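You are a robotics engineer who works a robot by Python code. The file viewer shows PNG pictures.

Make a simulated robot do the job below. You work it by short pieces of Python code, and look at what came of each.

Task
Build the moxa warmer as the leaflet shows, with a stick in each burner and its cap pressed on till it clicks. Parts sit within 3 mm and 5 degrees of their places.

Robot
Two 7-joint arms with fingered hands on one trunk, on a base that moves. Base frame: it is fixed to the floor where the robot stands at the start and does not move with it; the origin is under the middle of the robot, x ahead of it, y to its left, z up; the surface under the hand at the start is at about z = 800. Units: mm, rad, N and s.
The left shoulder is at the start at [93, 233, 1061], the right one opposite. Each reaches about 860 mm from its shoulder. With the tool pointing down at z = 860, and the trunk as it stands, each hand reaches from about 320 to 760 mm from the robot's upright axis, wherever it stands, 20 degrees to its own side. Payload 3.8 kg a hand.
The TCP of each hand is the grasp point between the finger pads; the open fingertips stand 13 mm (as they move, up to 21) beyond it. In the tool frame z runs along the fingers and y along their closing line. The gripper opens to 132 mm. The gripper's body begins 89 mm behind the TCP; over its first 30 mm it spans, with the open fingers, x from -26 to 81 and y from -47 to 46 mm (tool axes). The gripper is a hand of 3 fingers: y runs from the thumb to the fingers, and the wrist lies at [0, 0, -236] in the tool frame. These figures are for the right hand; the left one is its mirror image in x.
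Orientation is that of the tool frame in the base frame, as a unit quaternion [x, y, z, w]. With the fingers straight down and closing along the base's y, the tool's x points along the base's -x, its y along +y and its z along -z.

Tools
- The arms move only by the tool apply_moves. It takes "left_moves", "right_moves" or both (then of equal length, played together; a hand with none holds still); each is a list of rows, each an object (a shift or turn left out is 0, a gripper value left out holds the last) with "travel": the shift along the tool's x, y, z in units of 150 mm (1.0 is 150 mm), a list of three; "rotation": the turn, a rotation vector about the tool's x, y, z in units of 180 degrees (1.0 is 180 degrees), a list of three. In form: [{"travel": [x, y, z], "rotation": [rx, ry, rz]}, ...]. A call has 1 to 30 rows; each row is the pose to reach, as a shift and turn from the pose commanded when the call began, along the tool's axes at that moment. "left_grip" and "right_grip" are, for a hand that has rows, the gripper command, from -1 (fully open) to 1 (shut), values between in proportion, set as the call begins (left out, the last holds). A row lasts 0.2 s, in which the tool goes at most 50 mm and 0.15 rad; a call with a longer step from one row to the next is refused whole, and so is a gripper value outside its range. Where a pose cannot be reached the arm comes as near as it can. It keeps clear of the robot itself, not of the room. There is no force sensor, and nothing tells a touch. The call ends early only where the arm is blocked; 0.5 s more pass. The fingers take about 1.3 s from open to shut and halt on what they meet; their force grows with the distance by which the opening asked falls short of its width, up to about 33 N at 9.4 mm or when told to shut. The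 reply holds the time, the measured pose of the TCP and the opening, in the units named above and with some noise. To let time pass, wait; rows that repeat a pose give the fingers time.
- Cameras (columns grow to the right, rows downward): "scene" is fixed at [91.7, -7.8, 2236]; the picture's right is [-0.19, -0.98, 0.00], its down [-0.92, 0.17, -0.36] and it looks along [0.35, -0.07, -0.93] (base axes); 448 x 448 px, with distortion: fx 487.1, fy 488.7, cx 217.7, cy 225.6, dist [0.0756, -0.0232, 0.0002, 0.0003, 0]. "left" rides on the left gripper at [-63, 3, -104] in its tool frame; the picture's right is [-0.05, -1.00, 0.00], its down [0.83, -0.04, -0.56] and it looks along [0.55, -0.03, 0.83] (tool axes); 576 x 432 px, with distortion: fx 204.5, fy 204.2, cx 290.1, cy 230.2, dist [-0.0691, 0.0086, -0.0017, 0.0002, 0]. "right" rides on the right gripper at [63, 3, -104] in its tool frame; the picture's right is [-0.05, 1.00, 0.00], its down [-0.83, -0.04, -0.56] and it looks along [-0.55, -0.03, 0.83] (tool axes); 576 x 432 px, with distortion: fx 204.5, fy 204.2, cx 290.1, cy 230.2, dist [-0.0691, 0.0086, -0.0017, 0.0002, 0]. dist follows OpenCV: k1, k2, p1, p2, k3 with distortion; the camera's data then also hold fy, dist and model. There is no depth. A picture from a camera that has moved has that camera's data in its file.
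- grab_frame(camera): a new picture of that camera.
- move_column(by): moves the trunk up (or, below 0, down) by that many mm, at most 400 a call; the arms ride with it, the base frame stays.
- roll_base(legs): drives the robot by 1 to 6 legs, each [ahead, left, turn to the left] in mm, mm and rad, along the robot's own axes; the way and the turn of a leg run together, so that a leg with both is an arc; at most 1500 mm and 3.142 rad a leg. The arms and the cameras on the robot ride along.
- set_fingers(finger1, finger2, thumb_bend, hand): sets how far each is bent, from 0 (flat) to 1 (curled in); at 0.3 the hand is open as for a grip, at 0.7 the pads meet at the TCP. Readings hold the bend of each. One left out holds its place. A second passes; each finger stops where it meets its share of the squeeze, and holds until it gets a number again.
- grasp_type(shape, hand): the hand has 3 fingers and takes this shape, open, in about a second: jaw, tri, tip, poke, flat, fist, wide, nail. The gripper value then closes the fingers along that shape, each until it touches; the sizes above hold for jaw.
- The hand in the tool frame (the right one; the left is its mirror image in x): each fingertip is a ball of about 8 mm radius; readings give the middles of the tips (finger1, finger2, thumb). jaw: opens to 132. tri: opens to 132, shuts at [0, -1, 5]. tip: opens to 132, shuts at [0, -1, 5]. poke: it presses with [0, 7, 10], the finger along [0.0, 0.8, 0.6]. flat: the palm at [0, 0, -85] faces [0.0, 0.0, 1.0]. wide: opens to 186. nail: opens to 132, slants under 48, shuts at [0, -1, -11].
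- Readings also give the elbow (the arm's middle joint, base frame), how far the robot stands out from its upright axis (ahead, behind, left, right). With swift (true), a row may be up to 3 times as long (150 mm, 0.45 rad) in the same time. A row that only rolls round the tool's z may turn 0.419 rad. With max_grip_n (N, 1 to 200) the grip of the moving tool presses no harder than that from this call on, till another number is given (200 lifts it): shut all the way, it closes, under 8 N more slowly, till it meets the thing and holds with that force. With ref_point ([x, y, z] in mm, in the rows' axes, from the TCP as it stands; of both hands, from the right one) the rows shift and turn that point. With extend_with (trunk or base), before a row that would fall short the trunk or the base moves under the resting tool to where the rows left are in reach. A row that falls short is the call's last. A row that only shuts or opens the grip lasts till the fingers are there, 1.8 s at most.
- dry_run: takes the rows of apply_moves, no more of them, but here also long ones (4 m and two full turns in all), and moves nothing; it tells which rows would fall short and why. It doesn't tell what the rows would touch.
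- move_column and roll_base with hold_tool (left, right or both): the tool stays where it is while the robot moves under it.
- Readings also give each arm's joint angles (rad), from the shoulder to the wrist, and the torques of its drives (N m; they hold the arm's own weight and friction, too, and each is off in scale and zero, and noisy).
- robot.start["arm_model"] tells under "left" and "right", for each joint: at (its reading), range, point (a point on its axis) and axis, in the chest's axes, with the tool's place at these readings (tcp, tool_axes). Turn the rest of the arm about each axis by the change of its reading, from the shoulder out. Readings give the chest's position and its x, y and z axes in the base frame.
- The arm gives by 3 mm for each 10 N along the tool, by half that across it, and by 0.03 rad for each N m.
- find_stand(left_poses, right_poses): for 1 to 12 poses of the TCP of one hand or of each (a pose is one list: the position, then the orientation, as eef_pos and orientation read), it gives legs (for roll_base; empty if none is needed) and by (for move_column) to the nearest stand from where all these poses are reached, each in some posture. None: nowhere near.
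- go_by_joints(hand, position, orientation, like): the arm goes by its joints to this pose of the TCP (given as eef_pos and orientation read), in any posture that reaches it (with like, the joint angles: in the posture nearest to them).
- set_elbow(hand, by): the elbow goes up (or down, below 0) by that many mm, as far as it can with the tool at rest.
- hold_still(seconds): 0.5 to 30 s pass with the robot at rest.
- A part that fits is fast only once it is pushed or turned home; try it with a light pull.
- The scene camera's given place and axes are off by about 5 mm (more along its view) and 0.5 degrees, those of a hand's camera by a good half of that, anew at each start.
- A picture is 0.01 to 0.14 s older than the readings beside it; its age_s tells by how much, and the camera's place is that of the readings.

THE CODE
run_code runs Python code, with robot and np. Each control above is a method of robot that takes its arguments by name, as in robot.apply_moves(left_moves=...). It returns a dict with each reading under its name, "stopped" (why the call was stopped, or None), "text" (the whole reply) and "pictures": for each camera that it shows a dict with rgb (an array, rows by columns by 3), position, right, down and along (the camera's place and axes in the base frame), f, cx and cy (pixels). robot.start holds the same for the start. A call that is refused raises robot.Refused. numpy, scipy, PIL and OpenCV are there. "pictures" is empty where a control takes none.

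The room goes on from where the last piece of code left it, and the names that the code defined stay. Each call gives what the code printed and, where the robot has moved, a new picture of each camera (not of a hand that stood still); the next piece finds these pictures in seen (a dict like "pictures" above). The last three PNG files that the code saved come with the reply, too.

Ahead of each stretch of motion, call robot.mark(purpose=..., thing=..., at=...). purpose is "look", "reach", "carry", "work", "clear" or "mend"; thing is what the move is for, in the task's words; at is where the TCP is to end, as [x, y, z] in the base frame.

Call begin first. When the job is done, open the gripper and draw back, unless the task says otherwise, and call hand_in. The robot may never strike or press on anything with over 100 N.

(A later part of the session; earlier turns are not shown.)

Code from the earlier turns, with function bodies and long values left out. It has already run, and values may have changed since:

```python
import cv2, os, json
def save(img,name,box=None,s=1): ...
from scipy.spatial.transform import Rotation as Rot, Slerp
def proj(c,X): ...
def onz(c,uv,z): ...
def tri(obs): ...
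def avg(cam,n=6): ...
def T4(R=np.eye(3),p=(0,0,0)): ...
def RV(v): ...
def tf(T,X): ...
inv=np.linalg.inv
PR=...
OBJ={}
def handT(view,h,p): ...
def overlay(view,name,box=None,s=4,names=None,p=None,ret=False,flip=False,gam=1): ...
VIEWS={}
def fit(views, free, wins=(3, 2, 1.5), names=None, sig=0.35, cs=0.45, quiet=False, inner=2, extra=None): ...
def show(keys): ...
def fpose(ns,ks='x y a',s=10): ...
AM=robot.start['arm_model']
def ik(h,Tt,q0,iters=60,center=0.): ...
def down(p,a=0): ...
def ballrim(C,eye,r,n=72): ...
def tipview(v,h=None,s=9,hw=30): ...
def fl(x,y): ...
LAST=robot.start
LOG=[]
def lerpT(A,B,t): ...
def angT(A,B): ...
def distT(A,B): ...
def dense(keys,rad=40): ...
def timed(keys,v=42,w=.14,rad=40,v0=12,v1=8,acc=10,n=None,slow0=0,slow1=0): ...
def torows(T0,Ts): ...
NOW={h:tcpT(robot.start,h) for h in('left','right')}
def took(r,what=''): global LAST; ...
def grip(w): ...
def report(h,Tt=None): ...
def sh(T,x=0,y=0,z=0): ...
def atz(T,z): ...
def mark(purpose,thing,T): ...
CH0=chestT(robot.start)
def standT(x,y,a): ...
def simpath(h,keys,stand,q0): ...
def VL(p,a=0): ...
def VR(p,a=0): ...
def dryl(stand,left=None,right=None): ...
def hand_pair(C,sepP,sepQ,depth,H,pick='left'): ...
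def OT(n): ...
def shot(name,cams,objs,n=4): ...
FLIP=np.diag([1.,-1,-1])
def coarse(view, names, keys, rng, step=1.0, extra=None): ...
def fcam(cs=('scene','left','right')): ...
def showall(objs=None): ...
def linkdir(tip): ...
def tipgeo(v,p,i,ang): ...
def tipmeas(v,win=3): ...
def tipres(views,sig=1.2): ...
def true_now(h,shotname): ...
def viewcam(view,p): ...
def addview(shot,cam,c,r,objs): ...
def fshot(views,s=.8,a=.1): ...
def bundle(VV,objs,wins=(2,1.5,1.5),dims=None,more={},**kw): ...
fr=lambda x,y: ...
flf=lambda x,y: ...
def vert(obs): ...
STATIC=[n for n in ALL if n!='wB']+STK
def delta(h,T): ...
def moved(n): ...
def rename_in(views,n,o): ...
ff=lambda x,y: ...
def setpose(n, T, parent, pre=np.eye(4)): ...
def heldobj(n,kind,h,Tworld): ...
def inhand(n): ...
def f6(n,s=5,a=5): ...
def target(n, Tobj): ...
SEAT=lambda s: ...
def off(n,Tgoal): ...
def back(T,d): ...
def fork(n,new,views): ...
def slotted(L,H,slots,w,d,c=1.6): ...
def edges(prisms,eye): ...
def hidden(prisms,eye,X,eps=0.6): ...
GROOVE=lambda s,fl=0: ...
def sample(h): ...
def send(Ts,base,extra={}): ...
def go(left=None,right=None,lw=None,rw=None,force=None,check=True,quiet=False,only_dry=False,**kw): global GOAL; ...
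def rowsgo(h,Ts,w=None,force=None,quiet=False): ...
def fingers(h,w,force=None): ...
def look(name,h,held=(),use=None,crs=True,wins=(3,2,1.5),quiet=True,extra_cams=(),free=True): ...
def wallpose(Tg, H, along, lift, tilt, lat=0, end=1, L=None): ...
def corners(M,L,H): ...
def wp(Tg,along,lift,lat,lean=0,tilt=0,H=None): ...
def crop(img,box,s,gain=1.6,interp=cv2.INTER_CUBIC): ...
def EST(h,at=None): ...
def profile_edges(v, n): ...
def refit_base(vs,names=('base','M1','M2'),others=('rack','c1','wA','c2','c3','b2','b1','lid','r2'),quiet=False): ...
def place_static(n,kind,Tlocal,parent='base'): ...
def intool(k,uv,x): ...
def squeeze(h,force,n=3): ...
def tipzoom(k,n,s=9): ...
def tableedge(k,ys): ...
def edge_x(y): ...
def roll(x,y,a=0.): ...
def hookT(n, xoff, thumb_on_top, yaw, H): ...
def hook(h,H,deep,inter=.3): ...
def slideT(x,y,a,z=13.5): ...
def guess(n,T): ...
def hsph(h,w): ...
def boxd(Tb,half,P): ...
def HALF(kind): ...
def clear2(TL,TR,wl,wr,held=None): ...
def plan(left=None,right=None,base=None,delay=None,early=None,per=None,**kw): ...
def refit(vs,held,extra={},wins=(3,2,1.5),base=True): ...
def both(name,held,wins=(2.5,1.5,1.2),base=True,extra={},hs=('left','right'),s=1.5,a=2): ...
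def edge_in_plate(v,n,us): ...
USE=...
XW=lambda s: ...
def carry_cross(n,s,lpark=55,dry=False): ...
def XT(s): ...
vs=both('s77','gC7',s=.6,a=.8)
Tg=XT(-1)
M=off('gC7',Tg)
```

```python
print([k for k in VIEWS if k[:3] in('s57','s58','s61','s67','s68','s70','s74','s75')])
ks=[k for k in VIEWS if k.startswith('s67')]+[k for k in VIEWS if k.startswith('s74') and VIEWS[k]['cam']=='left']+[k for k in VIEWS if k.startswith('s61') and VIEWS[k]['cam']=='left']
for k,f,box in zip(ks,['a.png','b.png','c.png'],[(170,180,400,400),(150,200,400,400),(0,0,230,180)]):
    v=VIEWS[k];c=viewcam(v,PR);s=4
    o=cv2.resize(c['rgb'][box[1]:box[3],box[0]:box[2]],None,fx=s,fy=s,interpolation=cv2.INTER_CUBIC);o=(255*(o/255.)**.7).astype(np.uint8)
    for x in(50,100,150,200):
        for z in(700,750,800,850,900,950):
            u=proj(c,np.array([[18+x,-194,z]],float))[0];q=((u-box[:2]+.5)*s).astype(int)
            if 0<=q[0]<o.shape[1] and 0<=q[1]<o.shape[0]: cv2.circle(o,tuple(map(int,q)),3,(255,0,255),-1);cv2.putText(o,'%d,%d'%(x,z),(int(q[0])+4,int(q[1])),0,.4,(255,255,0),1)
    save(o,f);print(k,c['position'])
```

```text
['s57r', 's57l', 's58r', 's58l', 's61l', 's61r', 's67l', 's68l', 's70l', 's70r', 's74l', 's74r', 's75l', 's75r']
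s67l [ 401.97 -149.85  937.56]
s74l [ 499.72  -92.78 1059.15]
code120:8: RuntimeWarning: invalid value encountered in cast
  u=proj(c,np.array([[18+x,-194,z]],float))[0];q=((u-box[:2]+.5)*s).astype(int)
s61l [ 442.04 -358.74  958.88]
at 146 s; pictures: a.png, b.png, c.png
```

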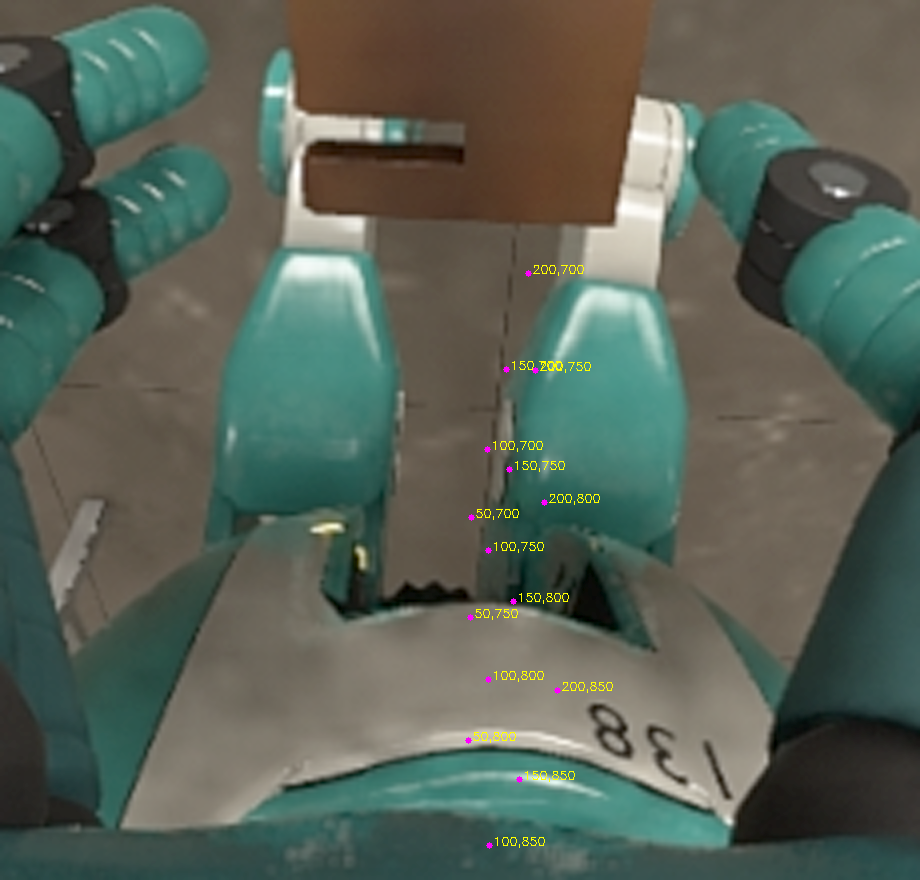

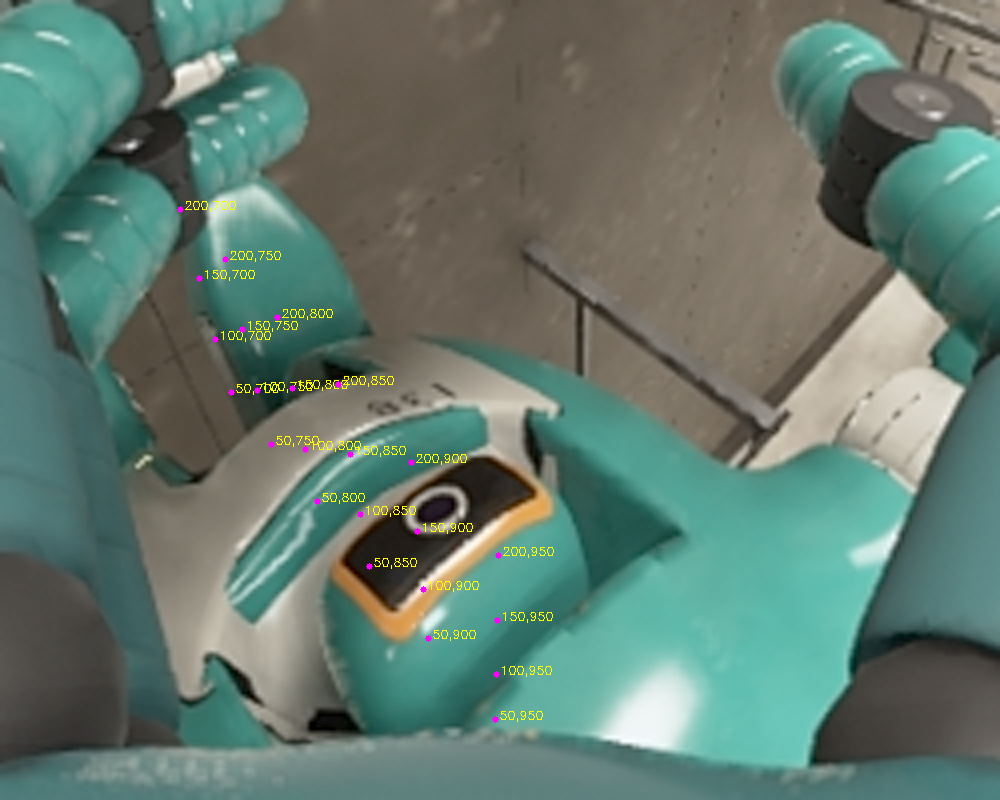

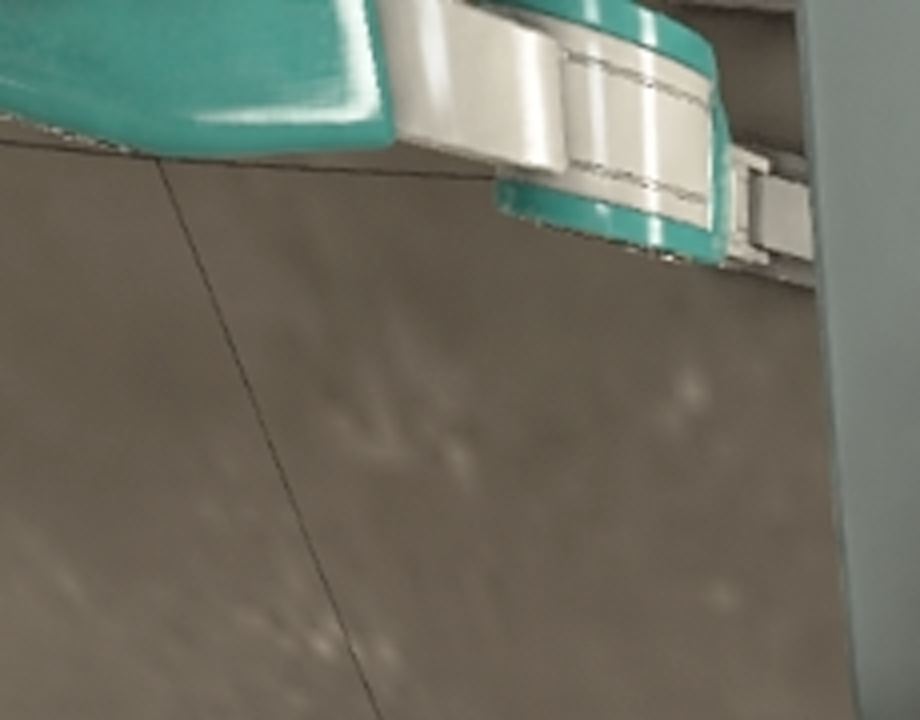

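```python
a,b=viewcam(VIEWS['s67l'],PR),viewcam(VIEWS['s74l'],PR)
for u1,u2 in[((334.5,367),(253.75,300.5)),((252,311.7),(185.7,315)),((281,330.7),(213.7,307.5)),((322,251),(212,245))]:
    X_,e=tri([(a,np.array(u1)),(b,np.array(u2))]);print(X_-[18,-194,0],e)
def feas(h,keys,stand,seeds):
    C=inv(stand@CH0);best=(-9,None,None)
    for q0 in seeds:
        q,e,m=ik(h,C@keys[0],q0,50,center=.05)
        if e>.5: 
            if -e/300>best[0]: best=(-e/300,0,q)
            continue
        mm=m;at=0
        for i,(A,B) in enumerate(zip(keys,keys[1:])):
            n=int(max(distT(A,B)/60,angT(A,B)/.3))+1
            for t in np.linspace(0,1,n+1)[1:]:
                q,e,m=ik(h,C@lerpT(A,B,t),q,13,center=.05)
                m=m if e<.5 else -e/300
                if m<mm: mm=m;at=i+1
        if mm>best[0]: best=(mm,at,q)
    return best
H2=hookT('c2',43,True,0,PR['cH']);H3=hookT('c3',43,True,0,PR['cH']);print(H2.round(2),H3.round(2))
qs=[[2.3,.2,-1.4,.8,-1.3,1.4,1.0]]
import time;t0=time.time()
for stand in[(190,-450,-20),(200,-560,-20),(210,-600,-10),(215,-620,0),(200,-520,-10),(190,-560,-30),(200,-640,-20)]:
    S=standT(*stand);sh_=tf(S,[93,233,0])
    lane=[slideT(860,-245,40),slideT(740,-240,0),slideT(600,-235,0),slideT(480,-200,-10),slideT(340,-160,-5)]
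    r3=feas('left',[H3]+lane,S,qs);r2=feas('left',[H2,slideT(800,-300,45)]+lane[1:],S,qs)
    print(stand,'shoulder',sh_[:2].round(0),'c3 %.2f at %s'%r3[:2],'c2 %.2f at %s'%r2[:2],round(time.time()-t0))
```

```text
[119.52 -50.81 828.23] [[0.4, 0.0], [-0.6, 0.3]]
[ 71.91  63.37 728.6 ] [[0.2, 0.3], [-0.5, -0.2]]
[107.61  16.09 778.68] [[0.3, 0.2], [-0.5, -0.1]]
[283.92   3.33 809.26] [[0.0, -0.2], [0.1, 0.3]]
[[   0.07   -1.     -0.01  853.06]
 [  -1.     -0.07   -0.   -402.06]
 [   0.      0.01   -1.    814.5 ]
 [   0.      0.      0.      1.  ]] [[   0.08   -1.     -0.01  928.98]
 [  -1.     -0.08   -0.   -236.42]
 [   0.      0.01   -1.    814.5 ]
 [   0.      0.      0.      1.  ]]
(190, -450, -20) shoulder [ 357. -263.] c3 -1.00 at 5 c2 -1.00 at 5 0
(200, -560, -20) shoulder [ 367. -373.] c3 -0.49 at 5 c2 -0.49 at 5 0
(210, -600, -10) shoulder [ 342. -387.] c3 -0.39 at 5 c2 -0.39 at 5 1
(215, -620, 0) shoulder [ 308. -387.] c3 -0.08 at 0 c2 -0.36 at 5 1
(200, -520, -10) shoulder [ 332. -307.] c3 -0.60 at 5 c2 -0.60 at 5 1
(190, -560, -30) shoulder [ 387. -405.] c3 -0.71 at 5 c2 -0.71 at 5 1
(200, -640, -20) shoulder [ 367. -453.] c3 -0.70 at 5 c2 -0.70 at 5 1
at 146 s; pictures: none, as the robot has not moved
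```

```python
seen_=set()
for w,x in LOG[-60:]:
    if 'right_elbow' in x and abs(x['robot x, y, heading'][0]-18)<3:
        k=tuple(np.round(np.array(x['right_eef_pos'])/20))
        if k not in seen_: seen_.add(k);print(x['right_eef_pos'],x['right_elbow'],x['stands out'])
A_=[H2,slideT(790,-345,65),slideT(745,-262,20),slideT(690,-240,0),slideT(600,-228,0),slideT(558,-168,2)]
B_=[H3,slideT(860,-255,50),slideT(780,-250,8),slideT(620,-255,2)]
for stand in[(190,-450,-20),(185,-420,-20),(200,-430,-12),(200,-450,-12),(205,-450,-8),(185,-400,-15)]:
    S=standT(*stand);sh_=tf(S,[93,233,0])
    r2=feas('left',A_,S,qs);r3=feas('left',B_,S,qs)
    print(stand,'shoulder',sh_[:2].round(0),'c2 %.2f at %s'%r2[:2],'c3 %.2f at %s'%r3[:2],'gap',round(edge_x(stand[1])-stand[0]))
v=VIEWS['s75l'];c=viewcam(v,PR);o=cv2.resize(c['rgb'],None,fx=2,fy=2,interpolation=cv2.INTER_CUBIC)
for x in(400,820):
    for q in proj(c,np.array([[x,-1060,z] for z in range(0,1500,50)],float)):
        if np.all(np.isfinite(q)): cv2.circle(o,tuple(map(int,q*2)),3,(255,0,255),-1)
save(o,'a.png')
```

```text
[548.0, -254.3, 895.0] [418.4, -518.6, 1100.4] [605.0, 280.0, 604.0, 392.0]
[546.1, -254.3, 814.8] [420.1, -525.6, 1060.8] [605.0, 280.0, 604.0, 396.0]
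[342.4, -156.0, 813.7] [433.5, -440.7, 1063.2] [540.0, 280.0, 604.0, 319.0]
[694.2, -227.5, 830.3] [433.0, -369.0, 1059.9] [729.0, 280.0, 604.0, 304.0]
[691.0, -226.7, 814.7] [431.6, -377.3, 1056.0] [726.0, 280.0, 604.0, 303.0]
[375.4, -253.2, 814.3] [409.0, -549.5, 1065.0] [540.0, 280.0, 604.0, 421.0]
[347.7, -254.4, 809.3] [412.6, -549.5, 1060.6] [540.0, 280.0, 604.0, 418.0]
[358.5, -258.0, 835.2] [409.6, -553.5, 1078.9] [540.0, 280.0, 604.0, 422.0]
[434.3, -195.8, 939.3] [347.6, -641.7, 1056.5] [555.0, 280.0, 529.0, 522.0]
[509.4, -601.3, 927.2] [210.9, -732.5, 1086.3] [528.0, 280.0, 315.0, 629.0]
[482.2, -248.1, 982.4] [336.9, -659.2, 1070.4] [518.0, 280.0, 504.0, 537.0]
[486.2, -208.3, 937.8] [360.3, -636.5, 1048.0] [520.0, 280.0, 504.0, 514.0]
[517.8, -507.2, 909.2] [286.9, -694.8, 1096.7] [554.0, 280.0, 531.0, 572.0]
[513.4, -505.8, 877.7] [278.4, -699.5, 1091.4] [550.0, 280.0, 531.0, 579.0]
[515.8, -505.5, 844.7] [281.8, -703.7, 1084.2] [549.0, 280.0, 531.0, 581.0]
(190, -450, -20) shoulder [ 357. -263.] c2 -0.21 at 5 c3 0.04 at 3 gap 196
(185, -420, -20) shoulder [ 352. -233.] c2 -0.23 at 5 c3 0.07 at 3 gap 198
(200, -430, -12) shoulder [ 339. -221.] c2 -0.17 at 5 c3 0.12 at 3 gap 184
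(200, -450, -12) shoulder [ 339. -241.] c2 -0.15 at 5 c3 0.11 at 3 gap 186
(205, -450, -8) shoulder [ 330. -232.] c2 -0.11 at 5 c3 0.15 at 3 gap 181
(185, -400, -15) shoulder [ 335. -199.] c2 -0.17 at 5 c3 0.14 at 3 gap 197
at 146 s; pictures: a.png
```

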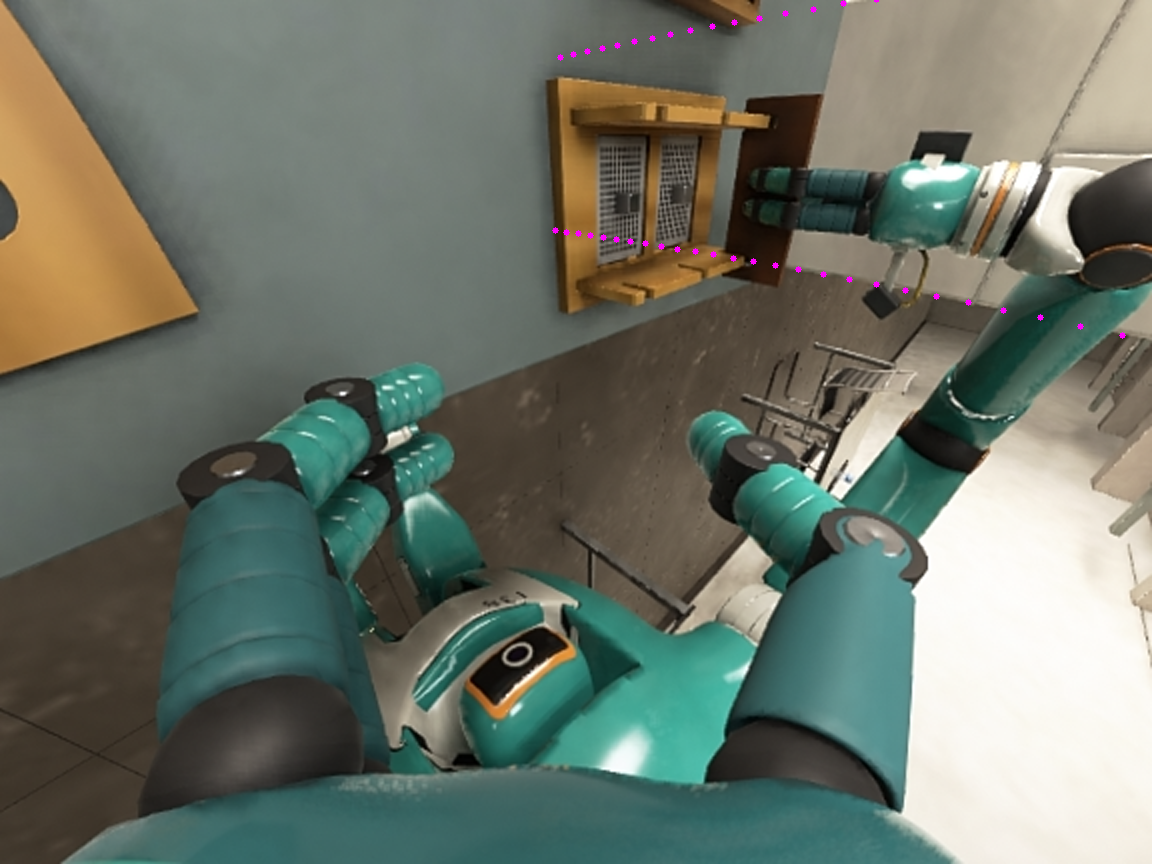

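```python
a,b=viewcam(VIEWS['s67l'],PR),viewcam(VIEWS['s61l'],PR)
for u1,u2 in[((334,252.5),(96,36)),((341,238),(125,52)),((342,283),(40,39))]:
    X_,e=tri([(a,np.array(u1)),(b,np.array(u2))]);print(X_-[18,-194,0],e)
c=viewcam(VIEWS['s54r'],PR)
for u in[(268,44),(297,44),(330,49),(357,49)]: print('foot',onz(c,np.array(u,float),20)-[18,-194,0])
for u in[(166,142),(468,140)]: print('leg',onz(c,np.array(u,float),0))
print('table band',onz(c,np.array((100.,248)),801),[ (z,onz(c,np.array((100.,225)),z).round(0)) for z in(770,760,750)])
A_=[H2,slideT(790,-345,65),slideT(745,-262,20),slideT(690,-240,0),slideT(605,-228,0),slideT(560,-165,2)]
B_=[H3,slideT(860,-255,50),slideT(780,-250,8),slideT(612,-255,2)]
for stand in[(205,-520,-8),(205,-530,-10),(205,-510,-6),(210,-530,-6),(200,-540,-12),(205,-550,-10)]:
    S=standT(*stand);sh_=tf(S,[93,233,0])
    r2=feas('left',A_,S,qs);r3=feas('left',B_,S,qs)
    print(stand,'shoulder',sh_[:2].round(0),'c2 %.2f at %s'%r2[:2],'c3 %.2f at %s'%r3[:2],'gap',round(edge_x(stand[1])-stand[0]),'leg',tf(inv(S),[460,-758,0]).round(0))
print(AM['left']['range'])
```

```text
[  40.05 -129.31  503.06] [[-0.0, 1.2], [0.6, -0.2]]
[  72.9  -145.36  476.89] [[-0.0, 1.3], [0.8, -0.2]]
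[  -3.07 -151.31  569.09] [[-0.0, 0.1], [0.0, -0.0]]
foot [ 112.33 -146.45   20.  ]
foot [105.88 -48.88  20.  ]
foot [110.71  64.43  20.  ]
foot [102.18 156.81  20.  ]
leg [ 475.05 -773.53    0.  ]
leg [368.69 528.99   0.  ]
table band [ 383.82 -390.32  801.  ] [(770, array([ 385., -415.,  770.])), (760, array([ 392., -426.,  760.])), (750, array([ 399., -438.,  750.]))]
(205, -520, -8) shoulder [ 330. -302.] c2 0.06 at 5 c3 0.13 at 3 gap 186 leg [ 286. -200.    0.]
(205, -530, -10) shoulder [ 337. -317.] c2 0.06 at 5 c3 0.11 at 3 gap 187 leg [ 291. -180.    0.]
(205, -510, -6) shoulder [ 322. -288.] c2 0.06 at 5 c3 0.15 at 3 gap 185 leg [ 280. -220.    0.]
(210, -530, -6) shoulder [ 327. -308.] c2 0.08 at 5 c3 0.14 at 3 gap 182 leg [ 272. -201.    0.]
(200, -540, -12) shoulder [ 339. -331.] c2 0.08 at 5 c3 0.11 at 3 gap 193 leg [ 300. -159.    0.]
(205, -550, -10) shoulder [ 337. -337.] c2 0.10 at 5 c3 0.13 at 3 gap 189 leg [ 287. -161.    0.]
[[-1.15192, 2.96706], [-0.40143, 2.56563], [-2.56563, 2.56563], [0.03491, 2.51327], [-2.86234, 2.86234], [-2.00713, 2.00713], [-3.00197, 3.00197]]
at 146 s; pictures: none, as the robot has not moved
```

```python
mark('clear','cross wall',sh(NOW['right'],z=62))
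r=rowsgo('right',[target('gC7',sh(Tg,z=-.2))]*3,w=31)
place_static('X1','cross',inv(OT('base'))@XT(-1));USE.append('X1')
vs=both('s78',None,extra=f6('X1',.5,.7))
FS=(205,-525,-8);SF=standT(*FS)
st=standT(*LAST['robot x, y, heading'][:2],np.degrees(LAST['robot x, y, heading'][2]))
H2=hookT('c2',43,True,0,PR['cH'])
preL=st@inv(SF)@sh(H2,z=105);preR=down([548,-246,960],5)
print(preL.round(2))
EL,ER=EST('left'),EST('right')
kl=[sh(lerpT(EL,preL,.5),z=15),preL];kr=[sh(ER,z=75),sh(lerpT(ER,preR,.5),z=50),preR]
kw=dict(v=42,w=.14,rad=28)
Ts=plan(kl,kr,{'left':EL,'right':ER},**kw);clear2(Ts['left'],Ts['right'],72,31)
simpath('left',[EL]+kl,st,LAST['left_joint angles'])
go(left=kl,right=kr,only_dry=True,**kw)
```

```text
t=146.8 right pos [ 513.1 -505.4  838.8] w 28.5 tips [[11.7, 21.4, 4.8], [-11.8, 22.3, 4.5], [-0.3, -24.4, 4.4]] q [1.665, 1.534, -1.072, 1.88, 1.707, -1.506, -0.909] | err mm [-2.1   0.31 -1.28] deg [-0.17  0.13 -0.22]
left vs aim [-0.21 -0.12  0.23] [ 0.01 -0.06  0.02]
right vs aim [-0.29  0.1  -1.58] [-0.01 -0.03 -0.28]
base.x=502.66(0.14) base.y=-429.23(0.11) base.a=96.80(0.03) X1.x=-77.99(0.26) X1.y=-0.01(0.09) X1.z=41.61(0.21) X1.a=0.19(0.04) X1.rx=-0.08(0.22) X1.ry=-0.01(0.51)
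{'lbase': 0.15, 'lW1': 0.25, 'lW2': 0.18, 'rbase': 0.23, 'rW1': 0.21, 'rW2': 0.28}
[[  0.22  -0.98  -0.01 640.62]
 [ -0.98  -0.22  -0.    22.93]
 [  0.     0.01  -1.   919.5 ]
 [  0.     0.     0.     1.  ]]
hand-hand, hand-plate: [(267, 0), (271, 0), (278, 0), (284, 0), (280, 0), (270, 0), (261, 0), (254, 0), (249, 0), (245, 0), (241, 0), (230, 0), (215, 0), (203, 0), (194, 0), (188, 0), (185, 0)]
left [539. -72. 967.] err 0.0 marg 0.37 [ 2.15  1.34 -1.28  1.92 -1.25  1.23  0.43] elbow [ 329.  262. 1144.]
left [641.  23. 920.] err 0.0 marg 0.40 [ 2.21  1.04 -1.52  1.22 -1.3   1.6   0.87] elbow [ 390.  182. 1140.]
17 every row is in reach
left fingertips at the last pose, as now bent (base frame): [[595.0, 25.0, 915.0], [601.0, 2.0, 915.0], [687.0, 33.0, 915.0]]
right fingertips at the last pose, as now bent (base frame): [[535.0, -225.0, 955.0], [559.0, -222.0, 955.0], [551.0, -269.0, 956.0]]
at 147 s; pictures: scene, right
```

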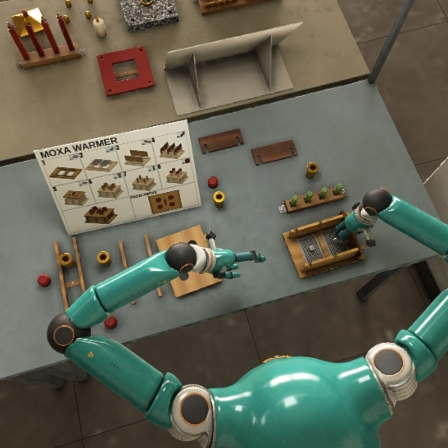

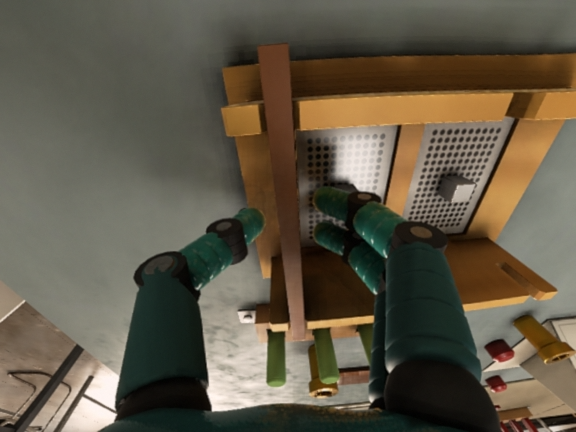

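```python
LEAF=np.array([[710,-84,801],[688,339,801],[850+4,-76,1080]],float)
def leafd(P):
    o=LEAF[0];u=LEAF[1]-o;w=LEAF[2]-o;U=np.linalg.norm(u);u=u/U;w=w-u*(w@u);Wn=np.linalg.norm(w);w=w/Wn
    q=P-o;a=np.clip(q@u,0,U);b=np.clip(q@w,0,Wn);return np.linalg.norm(q-a[:,None]*u-b[:,None]*w,axis=1)
def leafclear(h,T,w):
    S=hsph(h,w);return (leafd(tf(T,S[:,:3]))-S[:,3]).min()
c=avg('scene',2);o=cv2.resize(c['rgb'][120:260,20:240],None,fx=5,fy=5,interpolation=cv2.INTER_CUBIC)
cs=viewcam(dict(cam='scene',c=c,shot='x',tcp=NOW),PR)
for q in proj(cs,LEAF): cv2.circle(o,tuple(map(int,(q-[20,120]+.5)*5)),4,(255,0,255),-1)
save(o,'a.png')
preL=st@inv(SF)@sh(H2,x=-45,z=125)
print([int(leafclear('left',standT(*(np.array([18,-194,.5])*(1-t)+np.array(FS)*t))@inv(st)@preL,72)) for t in np.linspace(0,1,11)])
kl=[sh(lerpT(EL,preL,.5),z=10),preL]
mark('reach','second cross wall',H2)
r=go(left=kl,right=kr,**kw)
```

```text
[110, 93, 76, 60, 70, 100, 124, 142, 168, 200, 236]
rows 17
t=150.7 left pos [596.7  15.8 940. ] w 72.1 tips [[-11.8, 44.9, 4.4], [11.8, 44.2, 4.8], [-0.4, -46.2, 4.2]] q [2.251, 1.143, -1.501, 1.45, -1.269, 1.614, 1.009] | err mm [ 0.59 -0.51  0.5 ] deg [-0.24 -0.25  0.01]
t=150.7 right pos [ 548.9 -245.3  960.2] w 30.6 tips [[12.0, 23.2, 5.5], [-12.0, 24.5, 5.6], [-0.3, -24.4, 4.4]] q [2.164, 0.826, -1.161, 1.508, 1.751, -1.791, -0.454] | err mm [0.9 0.7 0.2] deg [ 0.12 -0.22 -0.07]
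at 151 s; pictures: scene, right, left, a.png
```

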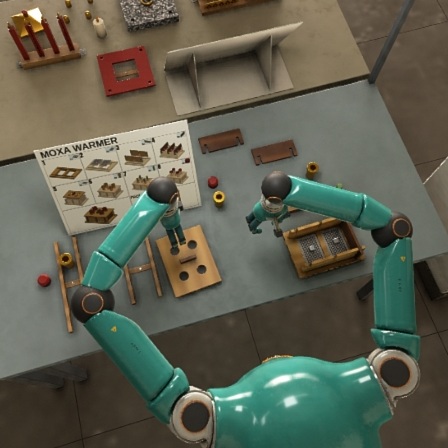

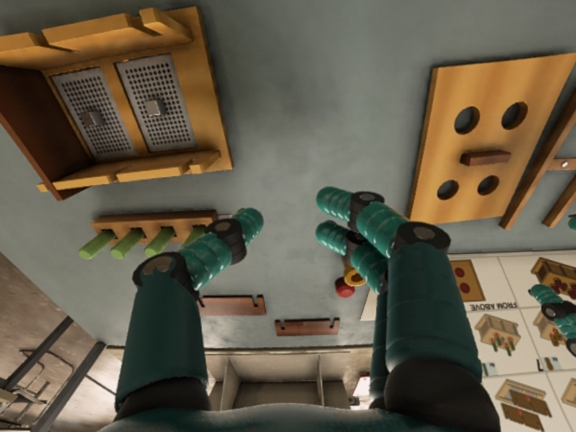

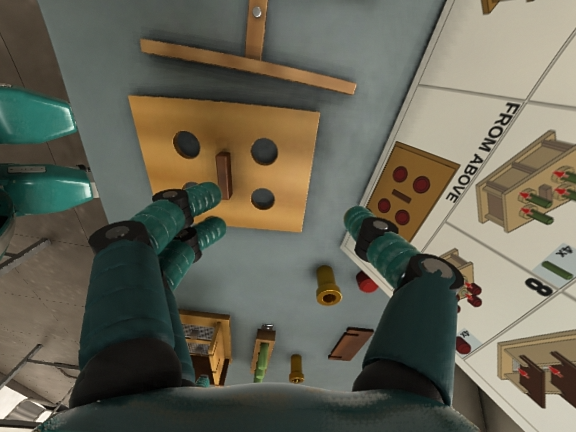

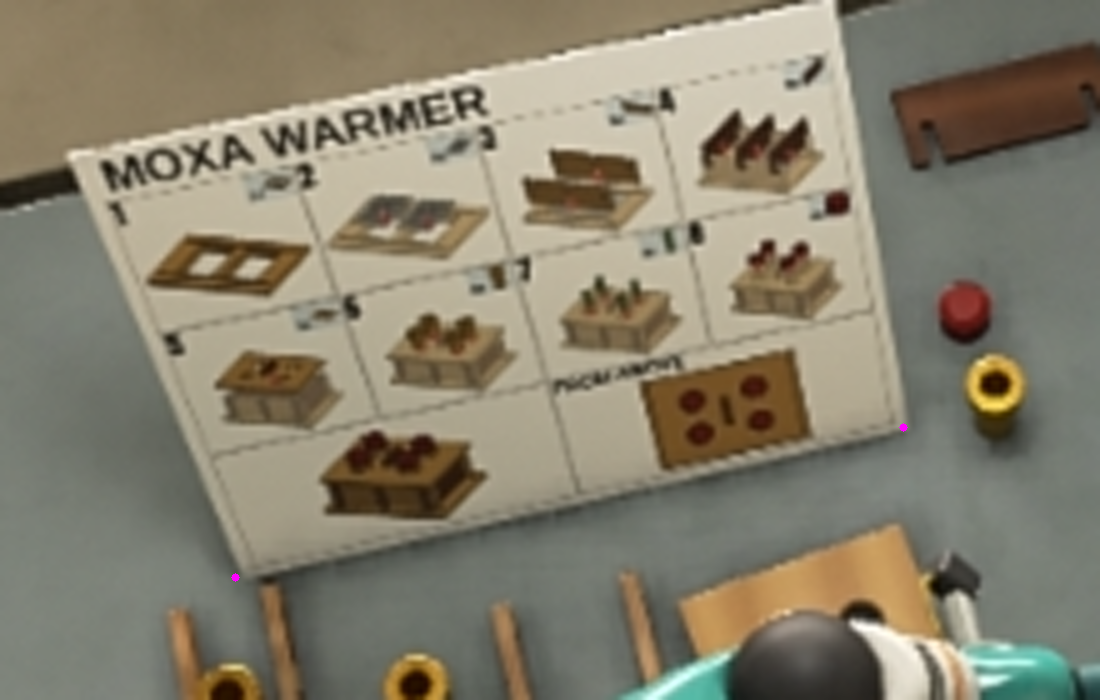

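```python
vs=both('s79',None,extra={**fpose(['lid','b1','k1'],s=2)})
for h in NOW: sample(h)
r=roll(*FS)
st=standT(*LAST['robot x, y, heading'][:2],np.degrees(LAST['robot x, y, heading'][2]))
vs=look('s80','left',extra_cams=['right'],use=USE)
fit(vs,{**fpose(['c2','c3'],s=3),**fshot(vs,1.5,.15)},wins=(3,2,1.5),quiet=True);show(fpose(['c2','c3']))
overlay(vs[0],'o.png',box=(0,0,576,432),s=1.9,gam=.8)
```

```text
left vs aim [0.25 0.43 1.49] [-0.06 -0.21  0.08]
right vs aim [1.03 1.42 0.63] [ 0.13 -0.13 -0.14]
base.x=502.51(0.10) base.y=-428.68(0.13) base.a=96.73(0.04) lid.x=533.56(0.16) lid.y=-14.19(0.09) lid.a=9.80(0.06) b1.x=702.93(0.21) b1.y=-142.27(0.20) k1.x=777.12(0.27) k1.y=-136.72(0.25)
{'lbase': 0.29, 'lW1': 0.24, 'lW2': 0.85, 'rbase': 0.2, 'rW1': 0.19, 'rW2': 0.29}
robot at [207.9, -523.0, -0.144] stands out [657.0, 280.0, 474.0, 382.0]
t=154.1 left pos [ 810.4 -399.7  940.3] w 72.1 tips [[-11.8, 44.9, 4.4], [11.8, 44.2, 4.8], [-0.4, -46.2, 4.2]] q [2.251, 1.143, -1.501, 1.452, -1.269, 1.614, 1.007]
t=154.1 right pos [ 726.4 -651.3  960.2] w 30.6 tips [[12.0, 23.2, 5.5], [-12.0, 24.5, 5.6], [-0.3, -24.4, 4.4]] q [2.164, 0.827, -1.161, 1.51, 1.751, -1.791, -0.454]
left true [ 810.58 -399.86  940.32] vs reading [ 0.18 -0.16  0.02] vs aim [ 0.18 -0.16  0.02] [ 0.14  0.2  -0.13] fit base:0.15 c2:0.34 c3:0.24 b2:0.54 rack:0.34 t1:0.48 t2:0.41 W1:0.22 X1:0.27
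right true [ 726.09 -652.7   961.61] vs reading [-0.31 -1.4   1.41] vs aim [-0.31 -1.4   1.41] [-0.15  0.03  0.03] fit c2:0.19 c3:0.22 b2:0.31 rack:0.16 t2:0.59 t3:0.46 t4:0.74
c2.x=850.03(0.15) c2.y=-358.96(0.16) c2.a=-85.95(0.10) c3.x=926.14(0.31) c3.y=-193.50(0.21) c3.a=-85.32(0.20)
o.png box (0, 0, 576, 432) s 1.9
at 154 s; pictures: scene, right, left, o.png
```

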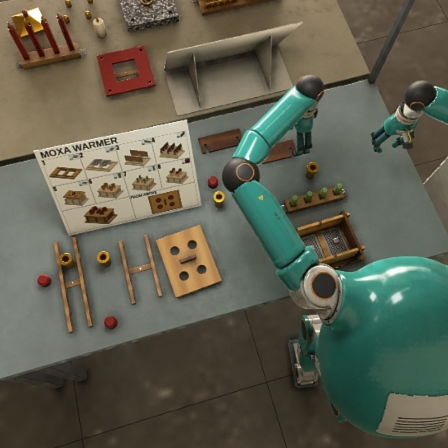

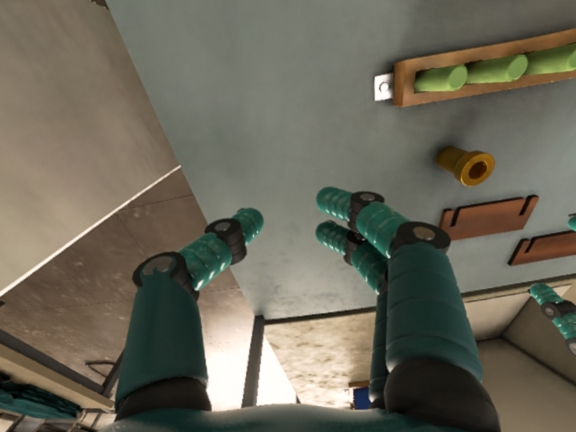

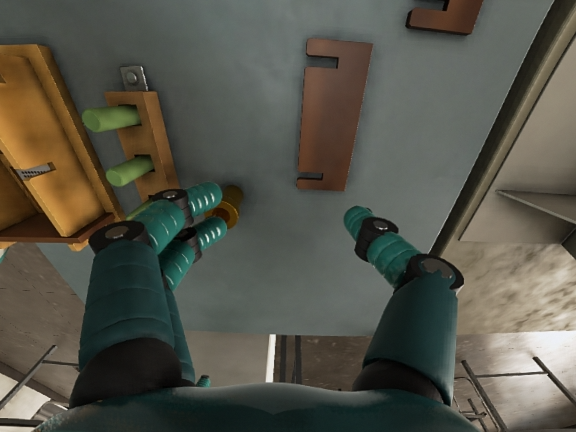

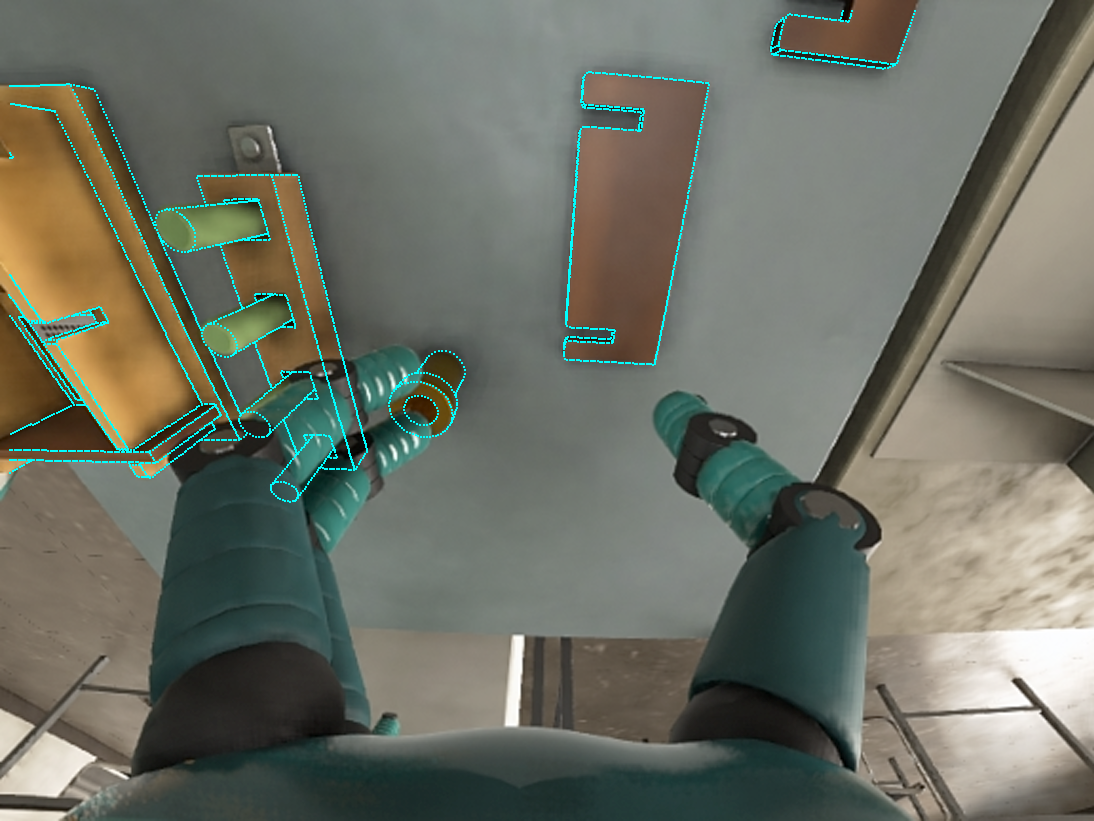

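```python
def down_to_hook(n,xoff,name,first=(),use=None,lw=None):
    G=hookT(n,xoff,True,0,PR['cH'])@T4(p=(0,.6,0))
    mark('reach','cross wall',G)
    r=go(left=list(first)+[sh(G,z=45),sh(G,z=15)],rad=25,lw=lw)
    v=look(name,'left',use=use or USE)
    fit([v],fpose([n],s=2),wins=(3,2,1.5),names=[n],quiet=True);show(fpose([n]))
    G=hookT(n,xoff,True,0,PR['cH'])@T4(p=(0,.6,0))
    r=go(left=[G],v=9,v0=9,v1=4)
    v=look(name+'b','left',use=use or USE)
    print('vs G (tool axes)',(inv(G)@NOW['left'])[:3,3]);return v
v=down_to_hook('c2',43,'s81')
overlay(v,'o.png',box=(100,0,480,320),s=2.6,gam=.8)
```

```text
rows 6
t=155.7 left pos [ 852.3 -401.6  828.6] w 72.2 tips [[-11.8, 44.9, 4.4], [11.8, 44.2, 4.8], [-0.4, -46.2, 4.2]] q [2.061, 1.025, -1.536, 1.292, -1.368, 1.44, 0.913] | err mm [-0.16  0.3  -0.91] deg [-0.06 -0.15 -0.07]
left true [ 852.47 -402.11  828.81] vs reading [ 0.17 -0.51  0.21] vs aim [ 0.01 -0.22 -0.7 ] [-0.03 -0.13  0.03] fit c2:0.20 rack:0.25 t3:0.75 t4:0.40
c2.x=850.06(0.04) c2.y=-358.97(0.05) c2.a=-85.91(0.06)
rows 2
t=156.4 left pos [ 854.4 -399.7  814.4] w 72.2 tips [[-11.8, 44.9, 4.4], [11.8, 44.2, 4.8], [-0.4, -46.2, 4.2]] q [2.039, 1.019, -1.539, 1.286, -1.381, 1.417, 0.908] | err mm [ 1.87  2.21 -0.11] deg [-0.06 -0.15 -0.12]
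left true [ 853.9  -399.99  814.82] vs reading [-0.5  -0.29  0.42] vs aim [1.37 1.92 0.31] [-0.01 -0.13  0.02] fit c2:0.21 b2:0.35 rack:0.26 t4:0.53
vs G (tool axes) [-1.81 -1.5  -0.33]
o.png box (100, 0, 480, 320) s 2.6
at 156 s; pictures: scene, left, o.png
```

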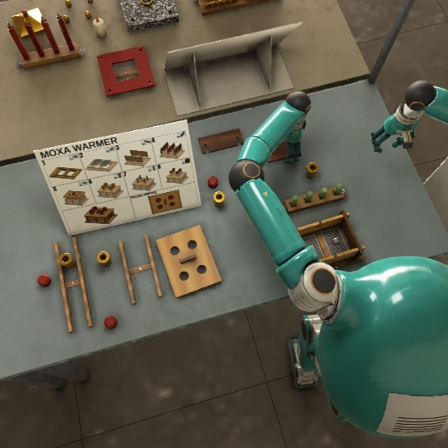

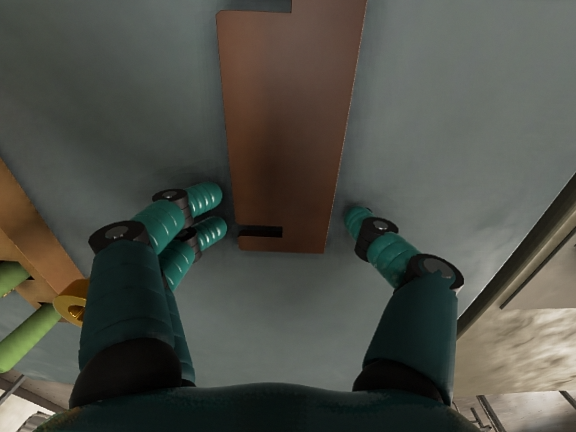

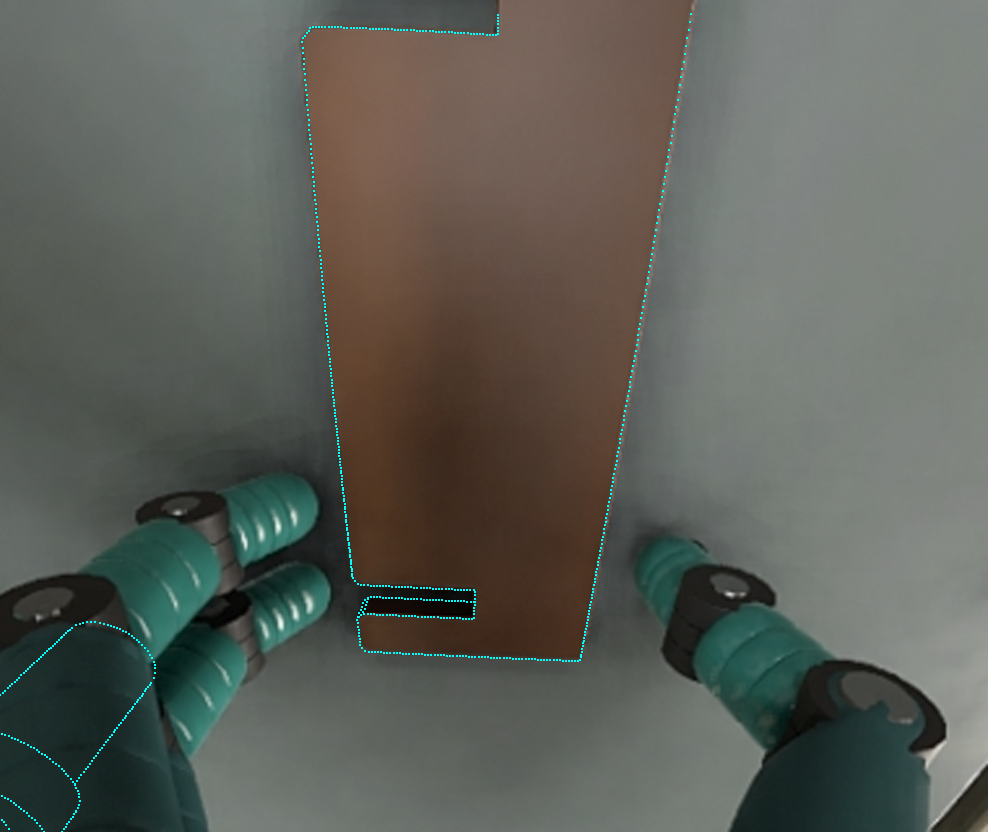

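```python
def do_hook(n,name,deep=2):
    r=hook('left',PR['cH'],deep)
    o=moved(n);rename_in(list(VIEWS.values()),n,o)
    v=shot(name,['left'],STATIC,n=3)[0]
    for i in range(6): PR[name+'left.%d'%i]=0.
    Tn=NOW['left'].copy();Tv=handT(v,'left',PR)
    PR[name+'left.0'],PR[name+'left.1'],PR[name+'left.2']=0,0,0
    coarse(v,[n],[n+'.x',n+'.y',n+'.a'],[4,4,4],[.5,.5,.5])
    fit([v],{**fpose([n],s=3),name+'left.2':(0,1.5)},wins=(2,1.5),names=[n],quiet=True)
    M=inv(handT(v,'left',PR))@OT(n);guess(n,Tn@M);Mx=inv(M);print('left in plate',Mx[:3,3],np.degrees(Rot.from_matrix(Mx[:3,:3]@FLIP.T).as_rotvec()))
    return v,M
v,M=do_hook('c2','s82')
def pathcheck(Ts,M,skip,w=60):
    S=hsph('left',w);pl=np.array([[x,y,0] for x in np.linspace(-72,72,9) for y in(-29.7,0,29.7)])
    res={}
    for T in Ts:
        P=tf(T@M,pl);Q=tf(T,S[:,:3])
        for n in STATIC:
            if n in skip: continue
            k=OBJ[n]['kind'];To=OT(n)
            if k in('burner','cap','stick'):
                rr,hh={'burner':(17.8,57),'cap':(17,26),'stick':(8.5,70)}[k];c=To[:3,3]
                d=lambda X:np.hypot(np.maximum(np.linalg.norm(X[:,:2]-c[:2],axis=1)-rr,0),np.maximum(X[:,2]-c[2]-hh,0))
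            else:
                hb={'cross':(HALF('cross'),0),'long':(HALF('long'),0),'base':((105,75,6),6),'lid':((95,72,8),-8),'rack':((PR['qL']/2+24,PR['qW']/2,PR['qh']/2),PR['qh']/2)}.get(k)
                if hb is None: continue
                d=lambda X:boxd(To@T4(p=(0,0,hb[1])),np.array(hb[0]),X)
            a=min(d(P).min(),999);b=(d(Q)-S[:,3]).min();o=res.get(n,(999,999));res[n]=(min(o[0],a),min(o[1],b))
    print('clearance (plate, hand):',{n:(int(a),int(b)) for n,(a,b) in res.items() if min(a,b)<40},'leaflet',int(min(leafclear('left',T,w) for T in Ts)))
EL=EST('left')
A_=[slideT(790,-340,62),slideT(742,-262,18),slideT(685,-240,0),slideT(605,-226,0),slideT(558,-166,3)]
kw=dict(v=28,w=.10,v0=7,v1=6,acc=6,rad=35)
Ts=plan(A_,None,{'left':EL},**kw)['left'];pathcheck(Ts,M,['c2'])
go(left=A_,only_dry=True,**kw)
overlay(v,'o.png',box=(170,120,420,290),s=4,gam=.8)
```

```text
t=157.6 left pos [ 853.8 -400.8  815.8] w 59.6 tips [[-11.9, 36.6, 4.8], [12.0, 32.3, 6.4], [-0.4, -37.0, 5.3]] q [2.04, 1.019, -1.539, 1.288, -1.381, 1.417, 0.908]
[0.53, 0.55, 0.55]
coarse {'c2.x': np.float64(1.5), 'c2.y': np.float64(1.5), 'c2.a': np.float64(-0.5)} score 13.7 median 3.1
left in plate [42.74 -0.29 11.64] [-0.32 -0.15  0.73]
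clearance (plate, hand): {'c3': (25, 107), 'lid': (48, 29), 'b1': (1, 21), 'b2': (53, 39), 'rack': (43, 32)} leaflet 105
25 every row is in reach
left fingertips at the last pose, as now bent (base frame): [[568.0, -129.0, 810.0], [544.0, -135.0, 809.0], [560.0, -204.0, 809.0]]
o.png box (170, 120, 420, 290) s 4
at 158 s; pictures: scene, left, o.png
```

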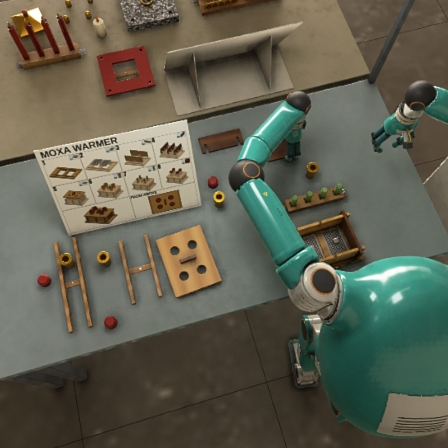

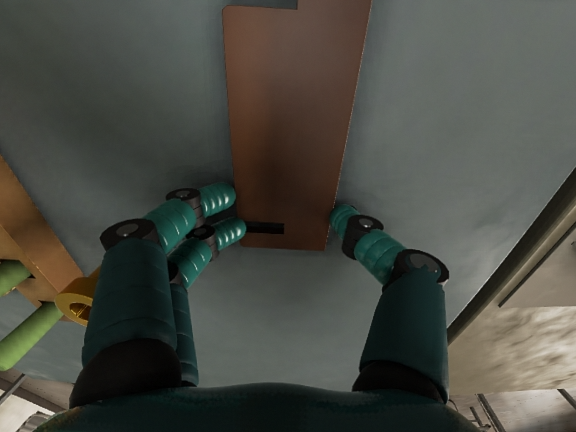

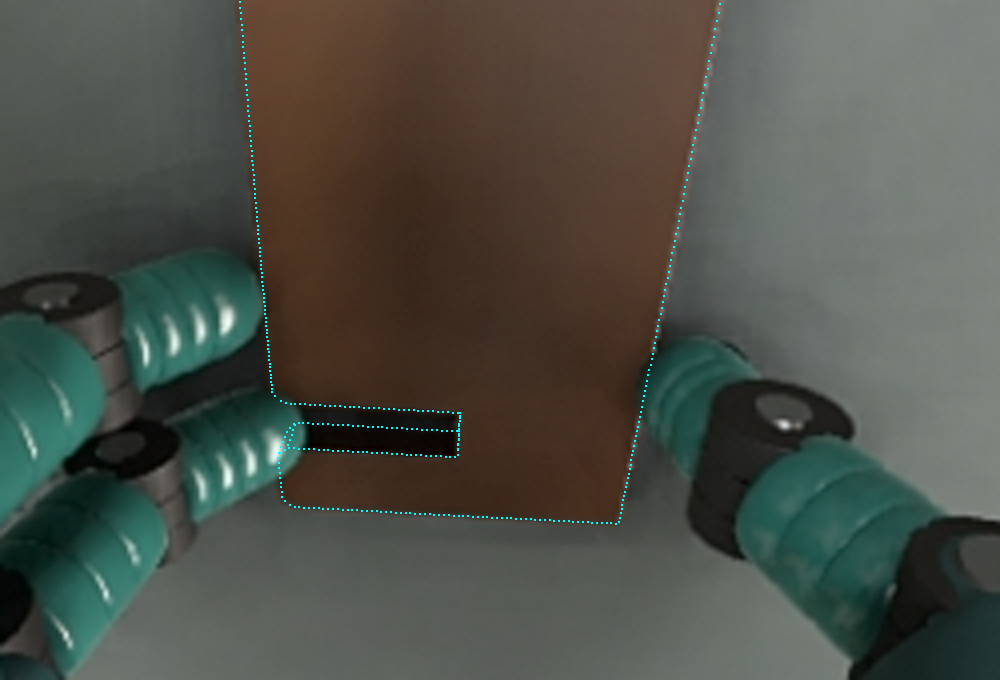

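```python
A_=[slideT(790,-340,62),slideT(742,-265,18),slideT(685,-246,0),slideT(592,-238,-2),slideT(554,-170,-1)]
Ts=plan(A_,None,{'left':EL},**kw)['left'];pathcheck(Ts,M,['c2'])
simpath('left',[EL]+A_,st,LAST['left_joint angles'])
go(left=A_,only_dry=True,**kw)
```

```text
clearance (plate, hand): {'c3': (25, 107), 'lid': (50, 32), 'b1': (12, 28), 'b2': (53, 39), 'rack': (39, 25)} leaflet 110
left [ 790. -340.  815.] err 0.0 marg 0.60 [ 1.99  1.3  -1.52  1.68 -1.42  1.39  0.46] elbow [ 597. -120. 1103.]
left [ 742. -265.  815.] err 0.0 marg 0.61 [ 1.91  1.57 -1.48  1.9  -1.44  1.36 -0.36] elbow [ 537.  -58. 1111.]
left [ 685. -246.  815.] err 0.0 marg 0.39 [ 1.87  1.73 -1.46  2.12 -1.46  1.33 -0.62] elbow [ 493.  -30. 1121.]
left [ 592. -238.  815.] err 0.0 marg 0.06 [ 1.81  1.95 -1.44  2.46 -1.5   1.27 -0.54] elbow [ 428.   -6. 1138.]
left [ 554. -170.  815.] err 0.0 marg 0.02 [ 1.72  2.25 -1.49  2.49 -1.47  1.17 -0.81] elbow [ 337.   -0. 1165.]
25 every row is in reach
left fingertips at the last pose, as now bent (base frame): [[566.0, -134.0, 810.0], [542.0, -139.0, 809.0], [553.0, -208.0, 809.0]]
at 158 s; pictures: scene
```

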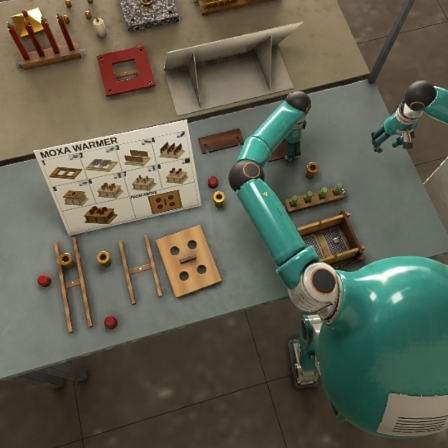

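```python
A_[-1]=slideT(558,-166,-1)
mark('carry','second cross wall',A_[-1])
r=go(left=A_,**kw)
def after_slide(n,name,M):
    o=moved(n);rename_in(list(VIEWS.values()),n,o)
    guess(n,NOW['left']@M)
    v=look(name,'left',use=[x for x in USE if x!=n])
    coarse(v,[n],[n+'.x',n+'.y',n+'.a'],[5,5,5],[.6,.6,.5])
    fit([v],fpose([n],s=3),wins=(3,2,1.5),names=[n],quiet=True);show(fpose([n]))
    Mx=inv(OT(n))@NOW['left'];print('left in plate',Mx[:3,3],np.degrees(Rot.from_matrix(Mx[:3,:3]@FLIP.T).as_rotvec()));return v
v=after_slide('c2','s83',M)
overlay(v,'o.png',box=(0,0,576,432),s=1.9,gam=.8)
```

```text
rows 25
t=163.1 left pos [ 557.8 -166.9  815.4] w 59.4 tips [[-11.4, 37.8, 4.9], [12.8, 33.8, 4.2], [0.0, -34.6, 4.7]] q [1.868, 2.231, -1.613, 2.461, -1.485, 1.227, -0.82] | err mm [-0.2 -0.9  0.9] deg [-0.09  0.23 -0.03]
left true [ 558.22 -167.05  815.54] vs reading [ 0.42 -0.15  0.14] vs aim [ 0.22 -1.05  1.03] [-0.1   0.02 -0.14] fit base:0.19 lid:0.17 r2:0.16 M1:0.30 W1:0.42 W2:0.23
coarse {'c2.x': np.float64(3.4), 'c2.y': np.float64(4.0), 'c2.a': np.float64(3.0)} score 8.5 median 2.3
c2.x=603.90(0.10) c2.y=-164.60(0.05) c2.a=181.37(0.10)
left in plate [45.73  1.35 10.57] [-0.45 -0.01 -2.51]
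o.png box (0, 0, 576, 432) s 1.9
at 163 s; pictures: scene, left, o.png
```

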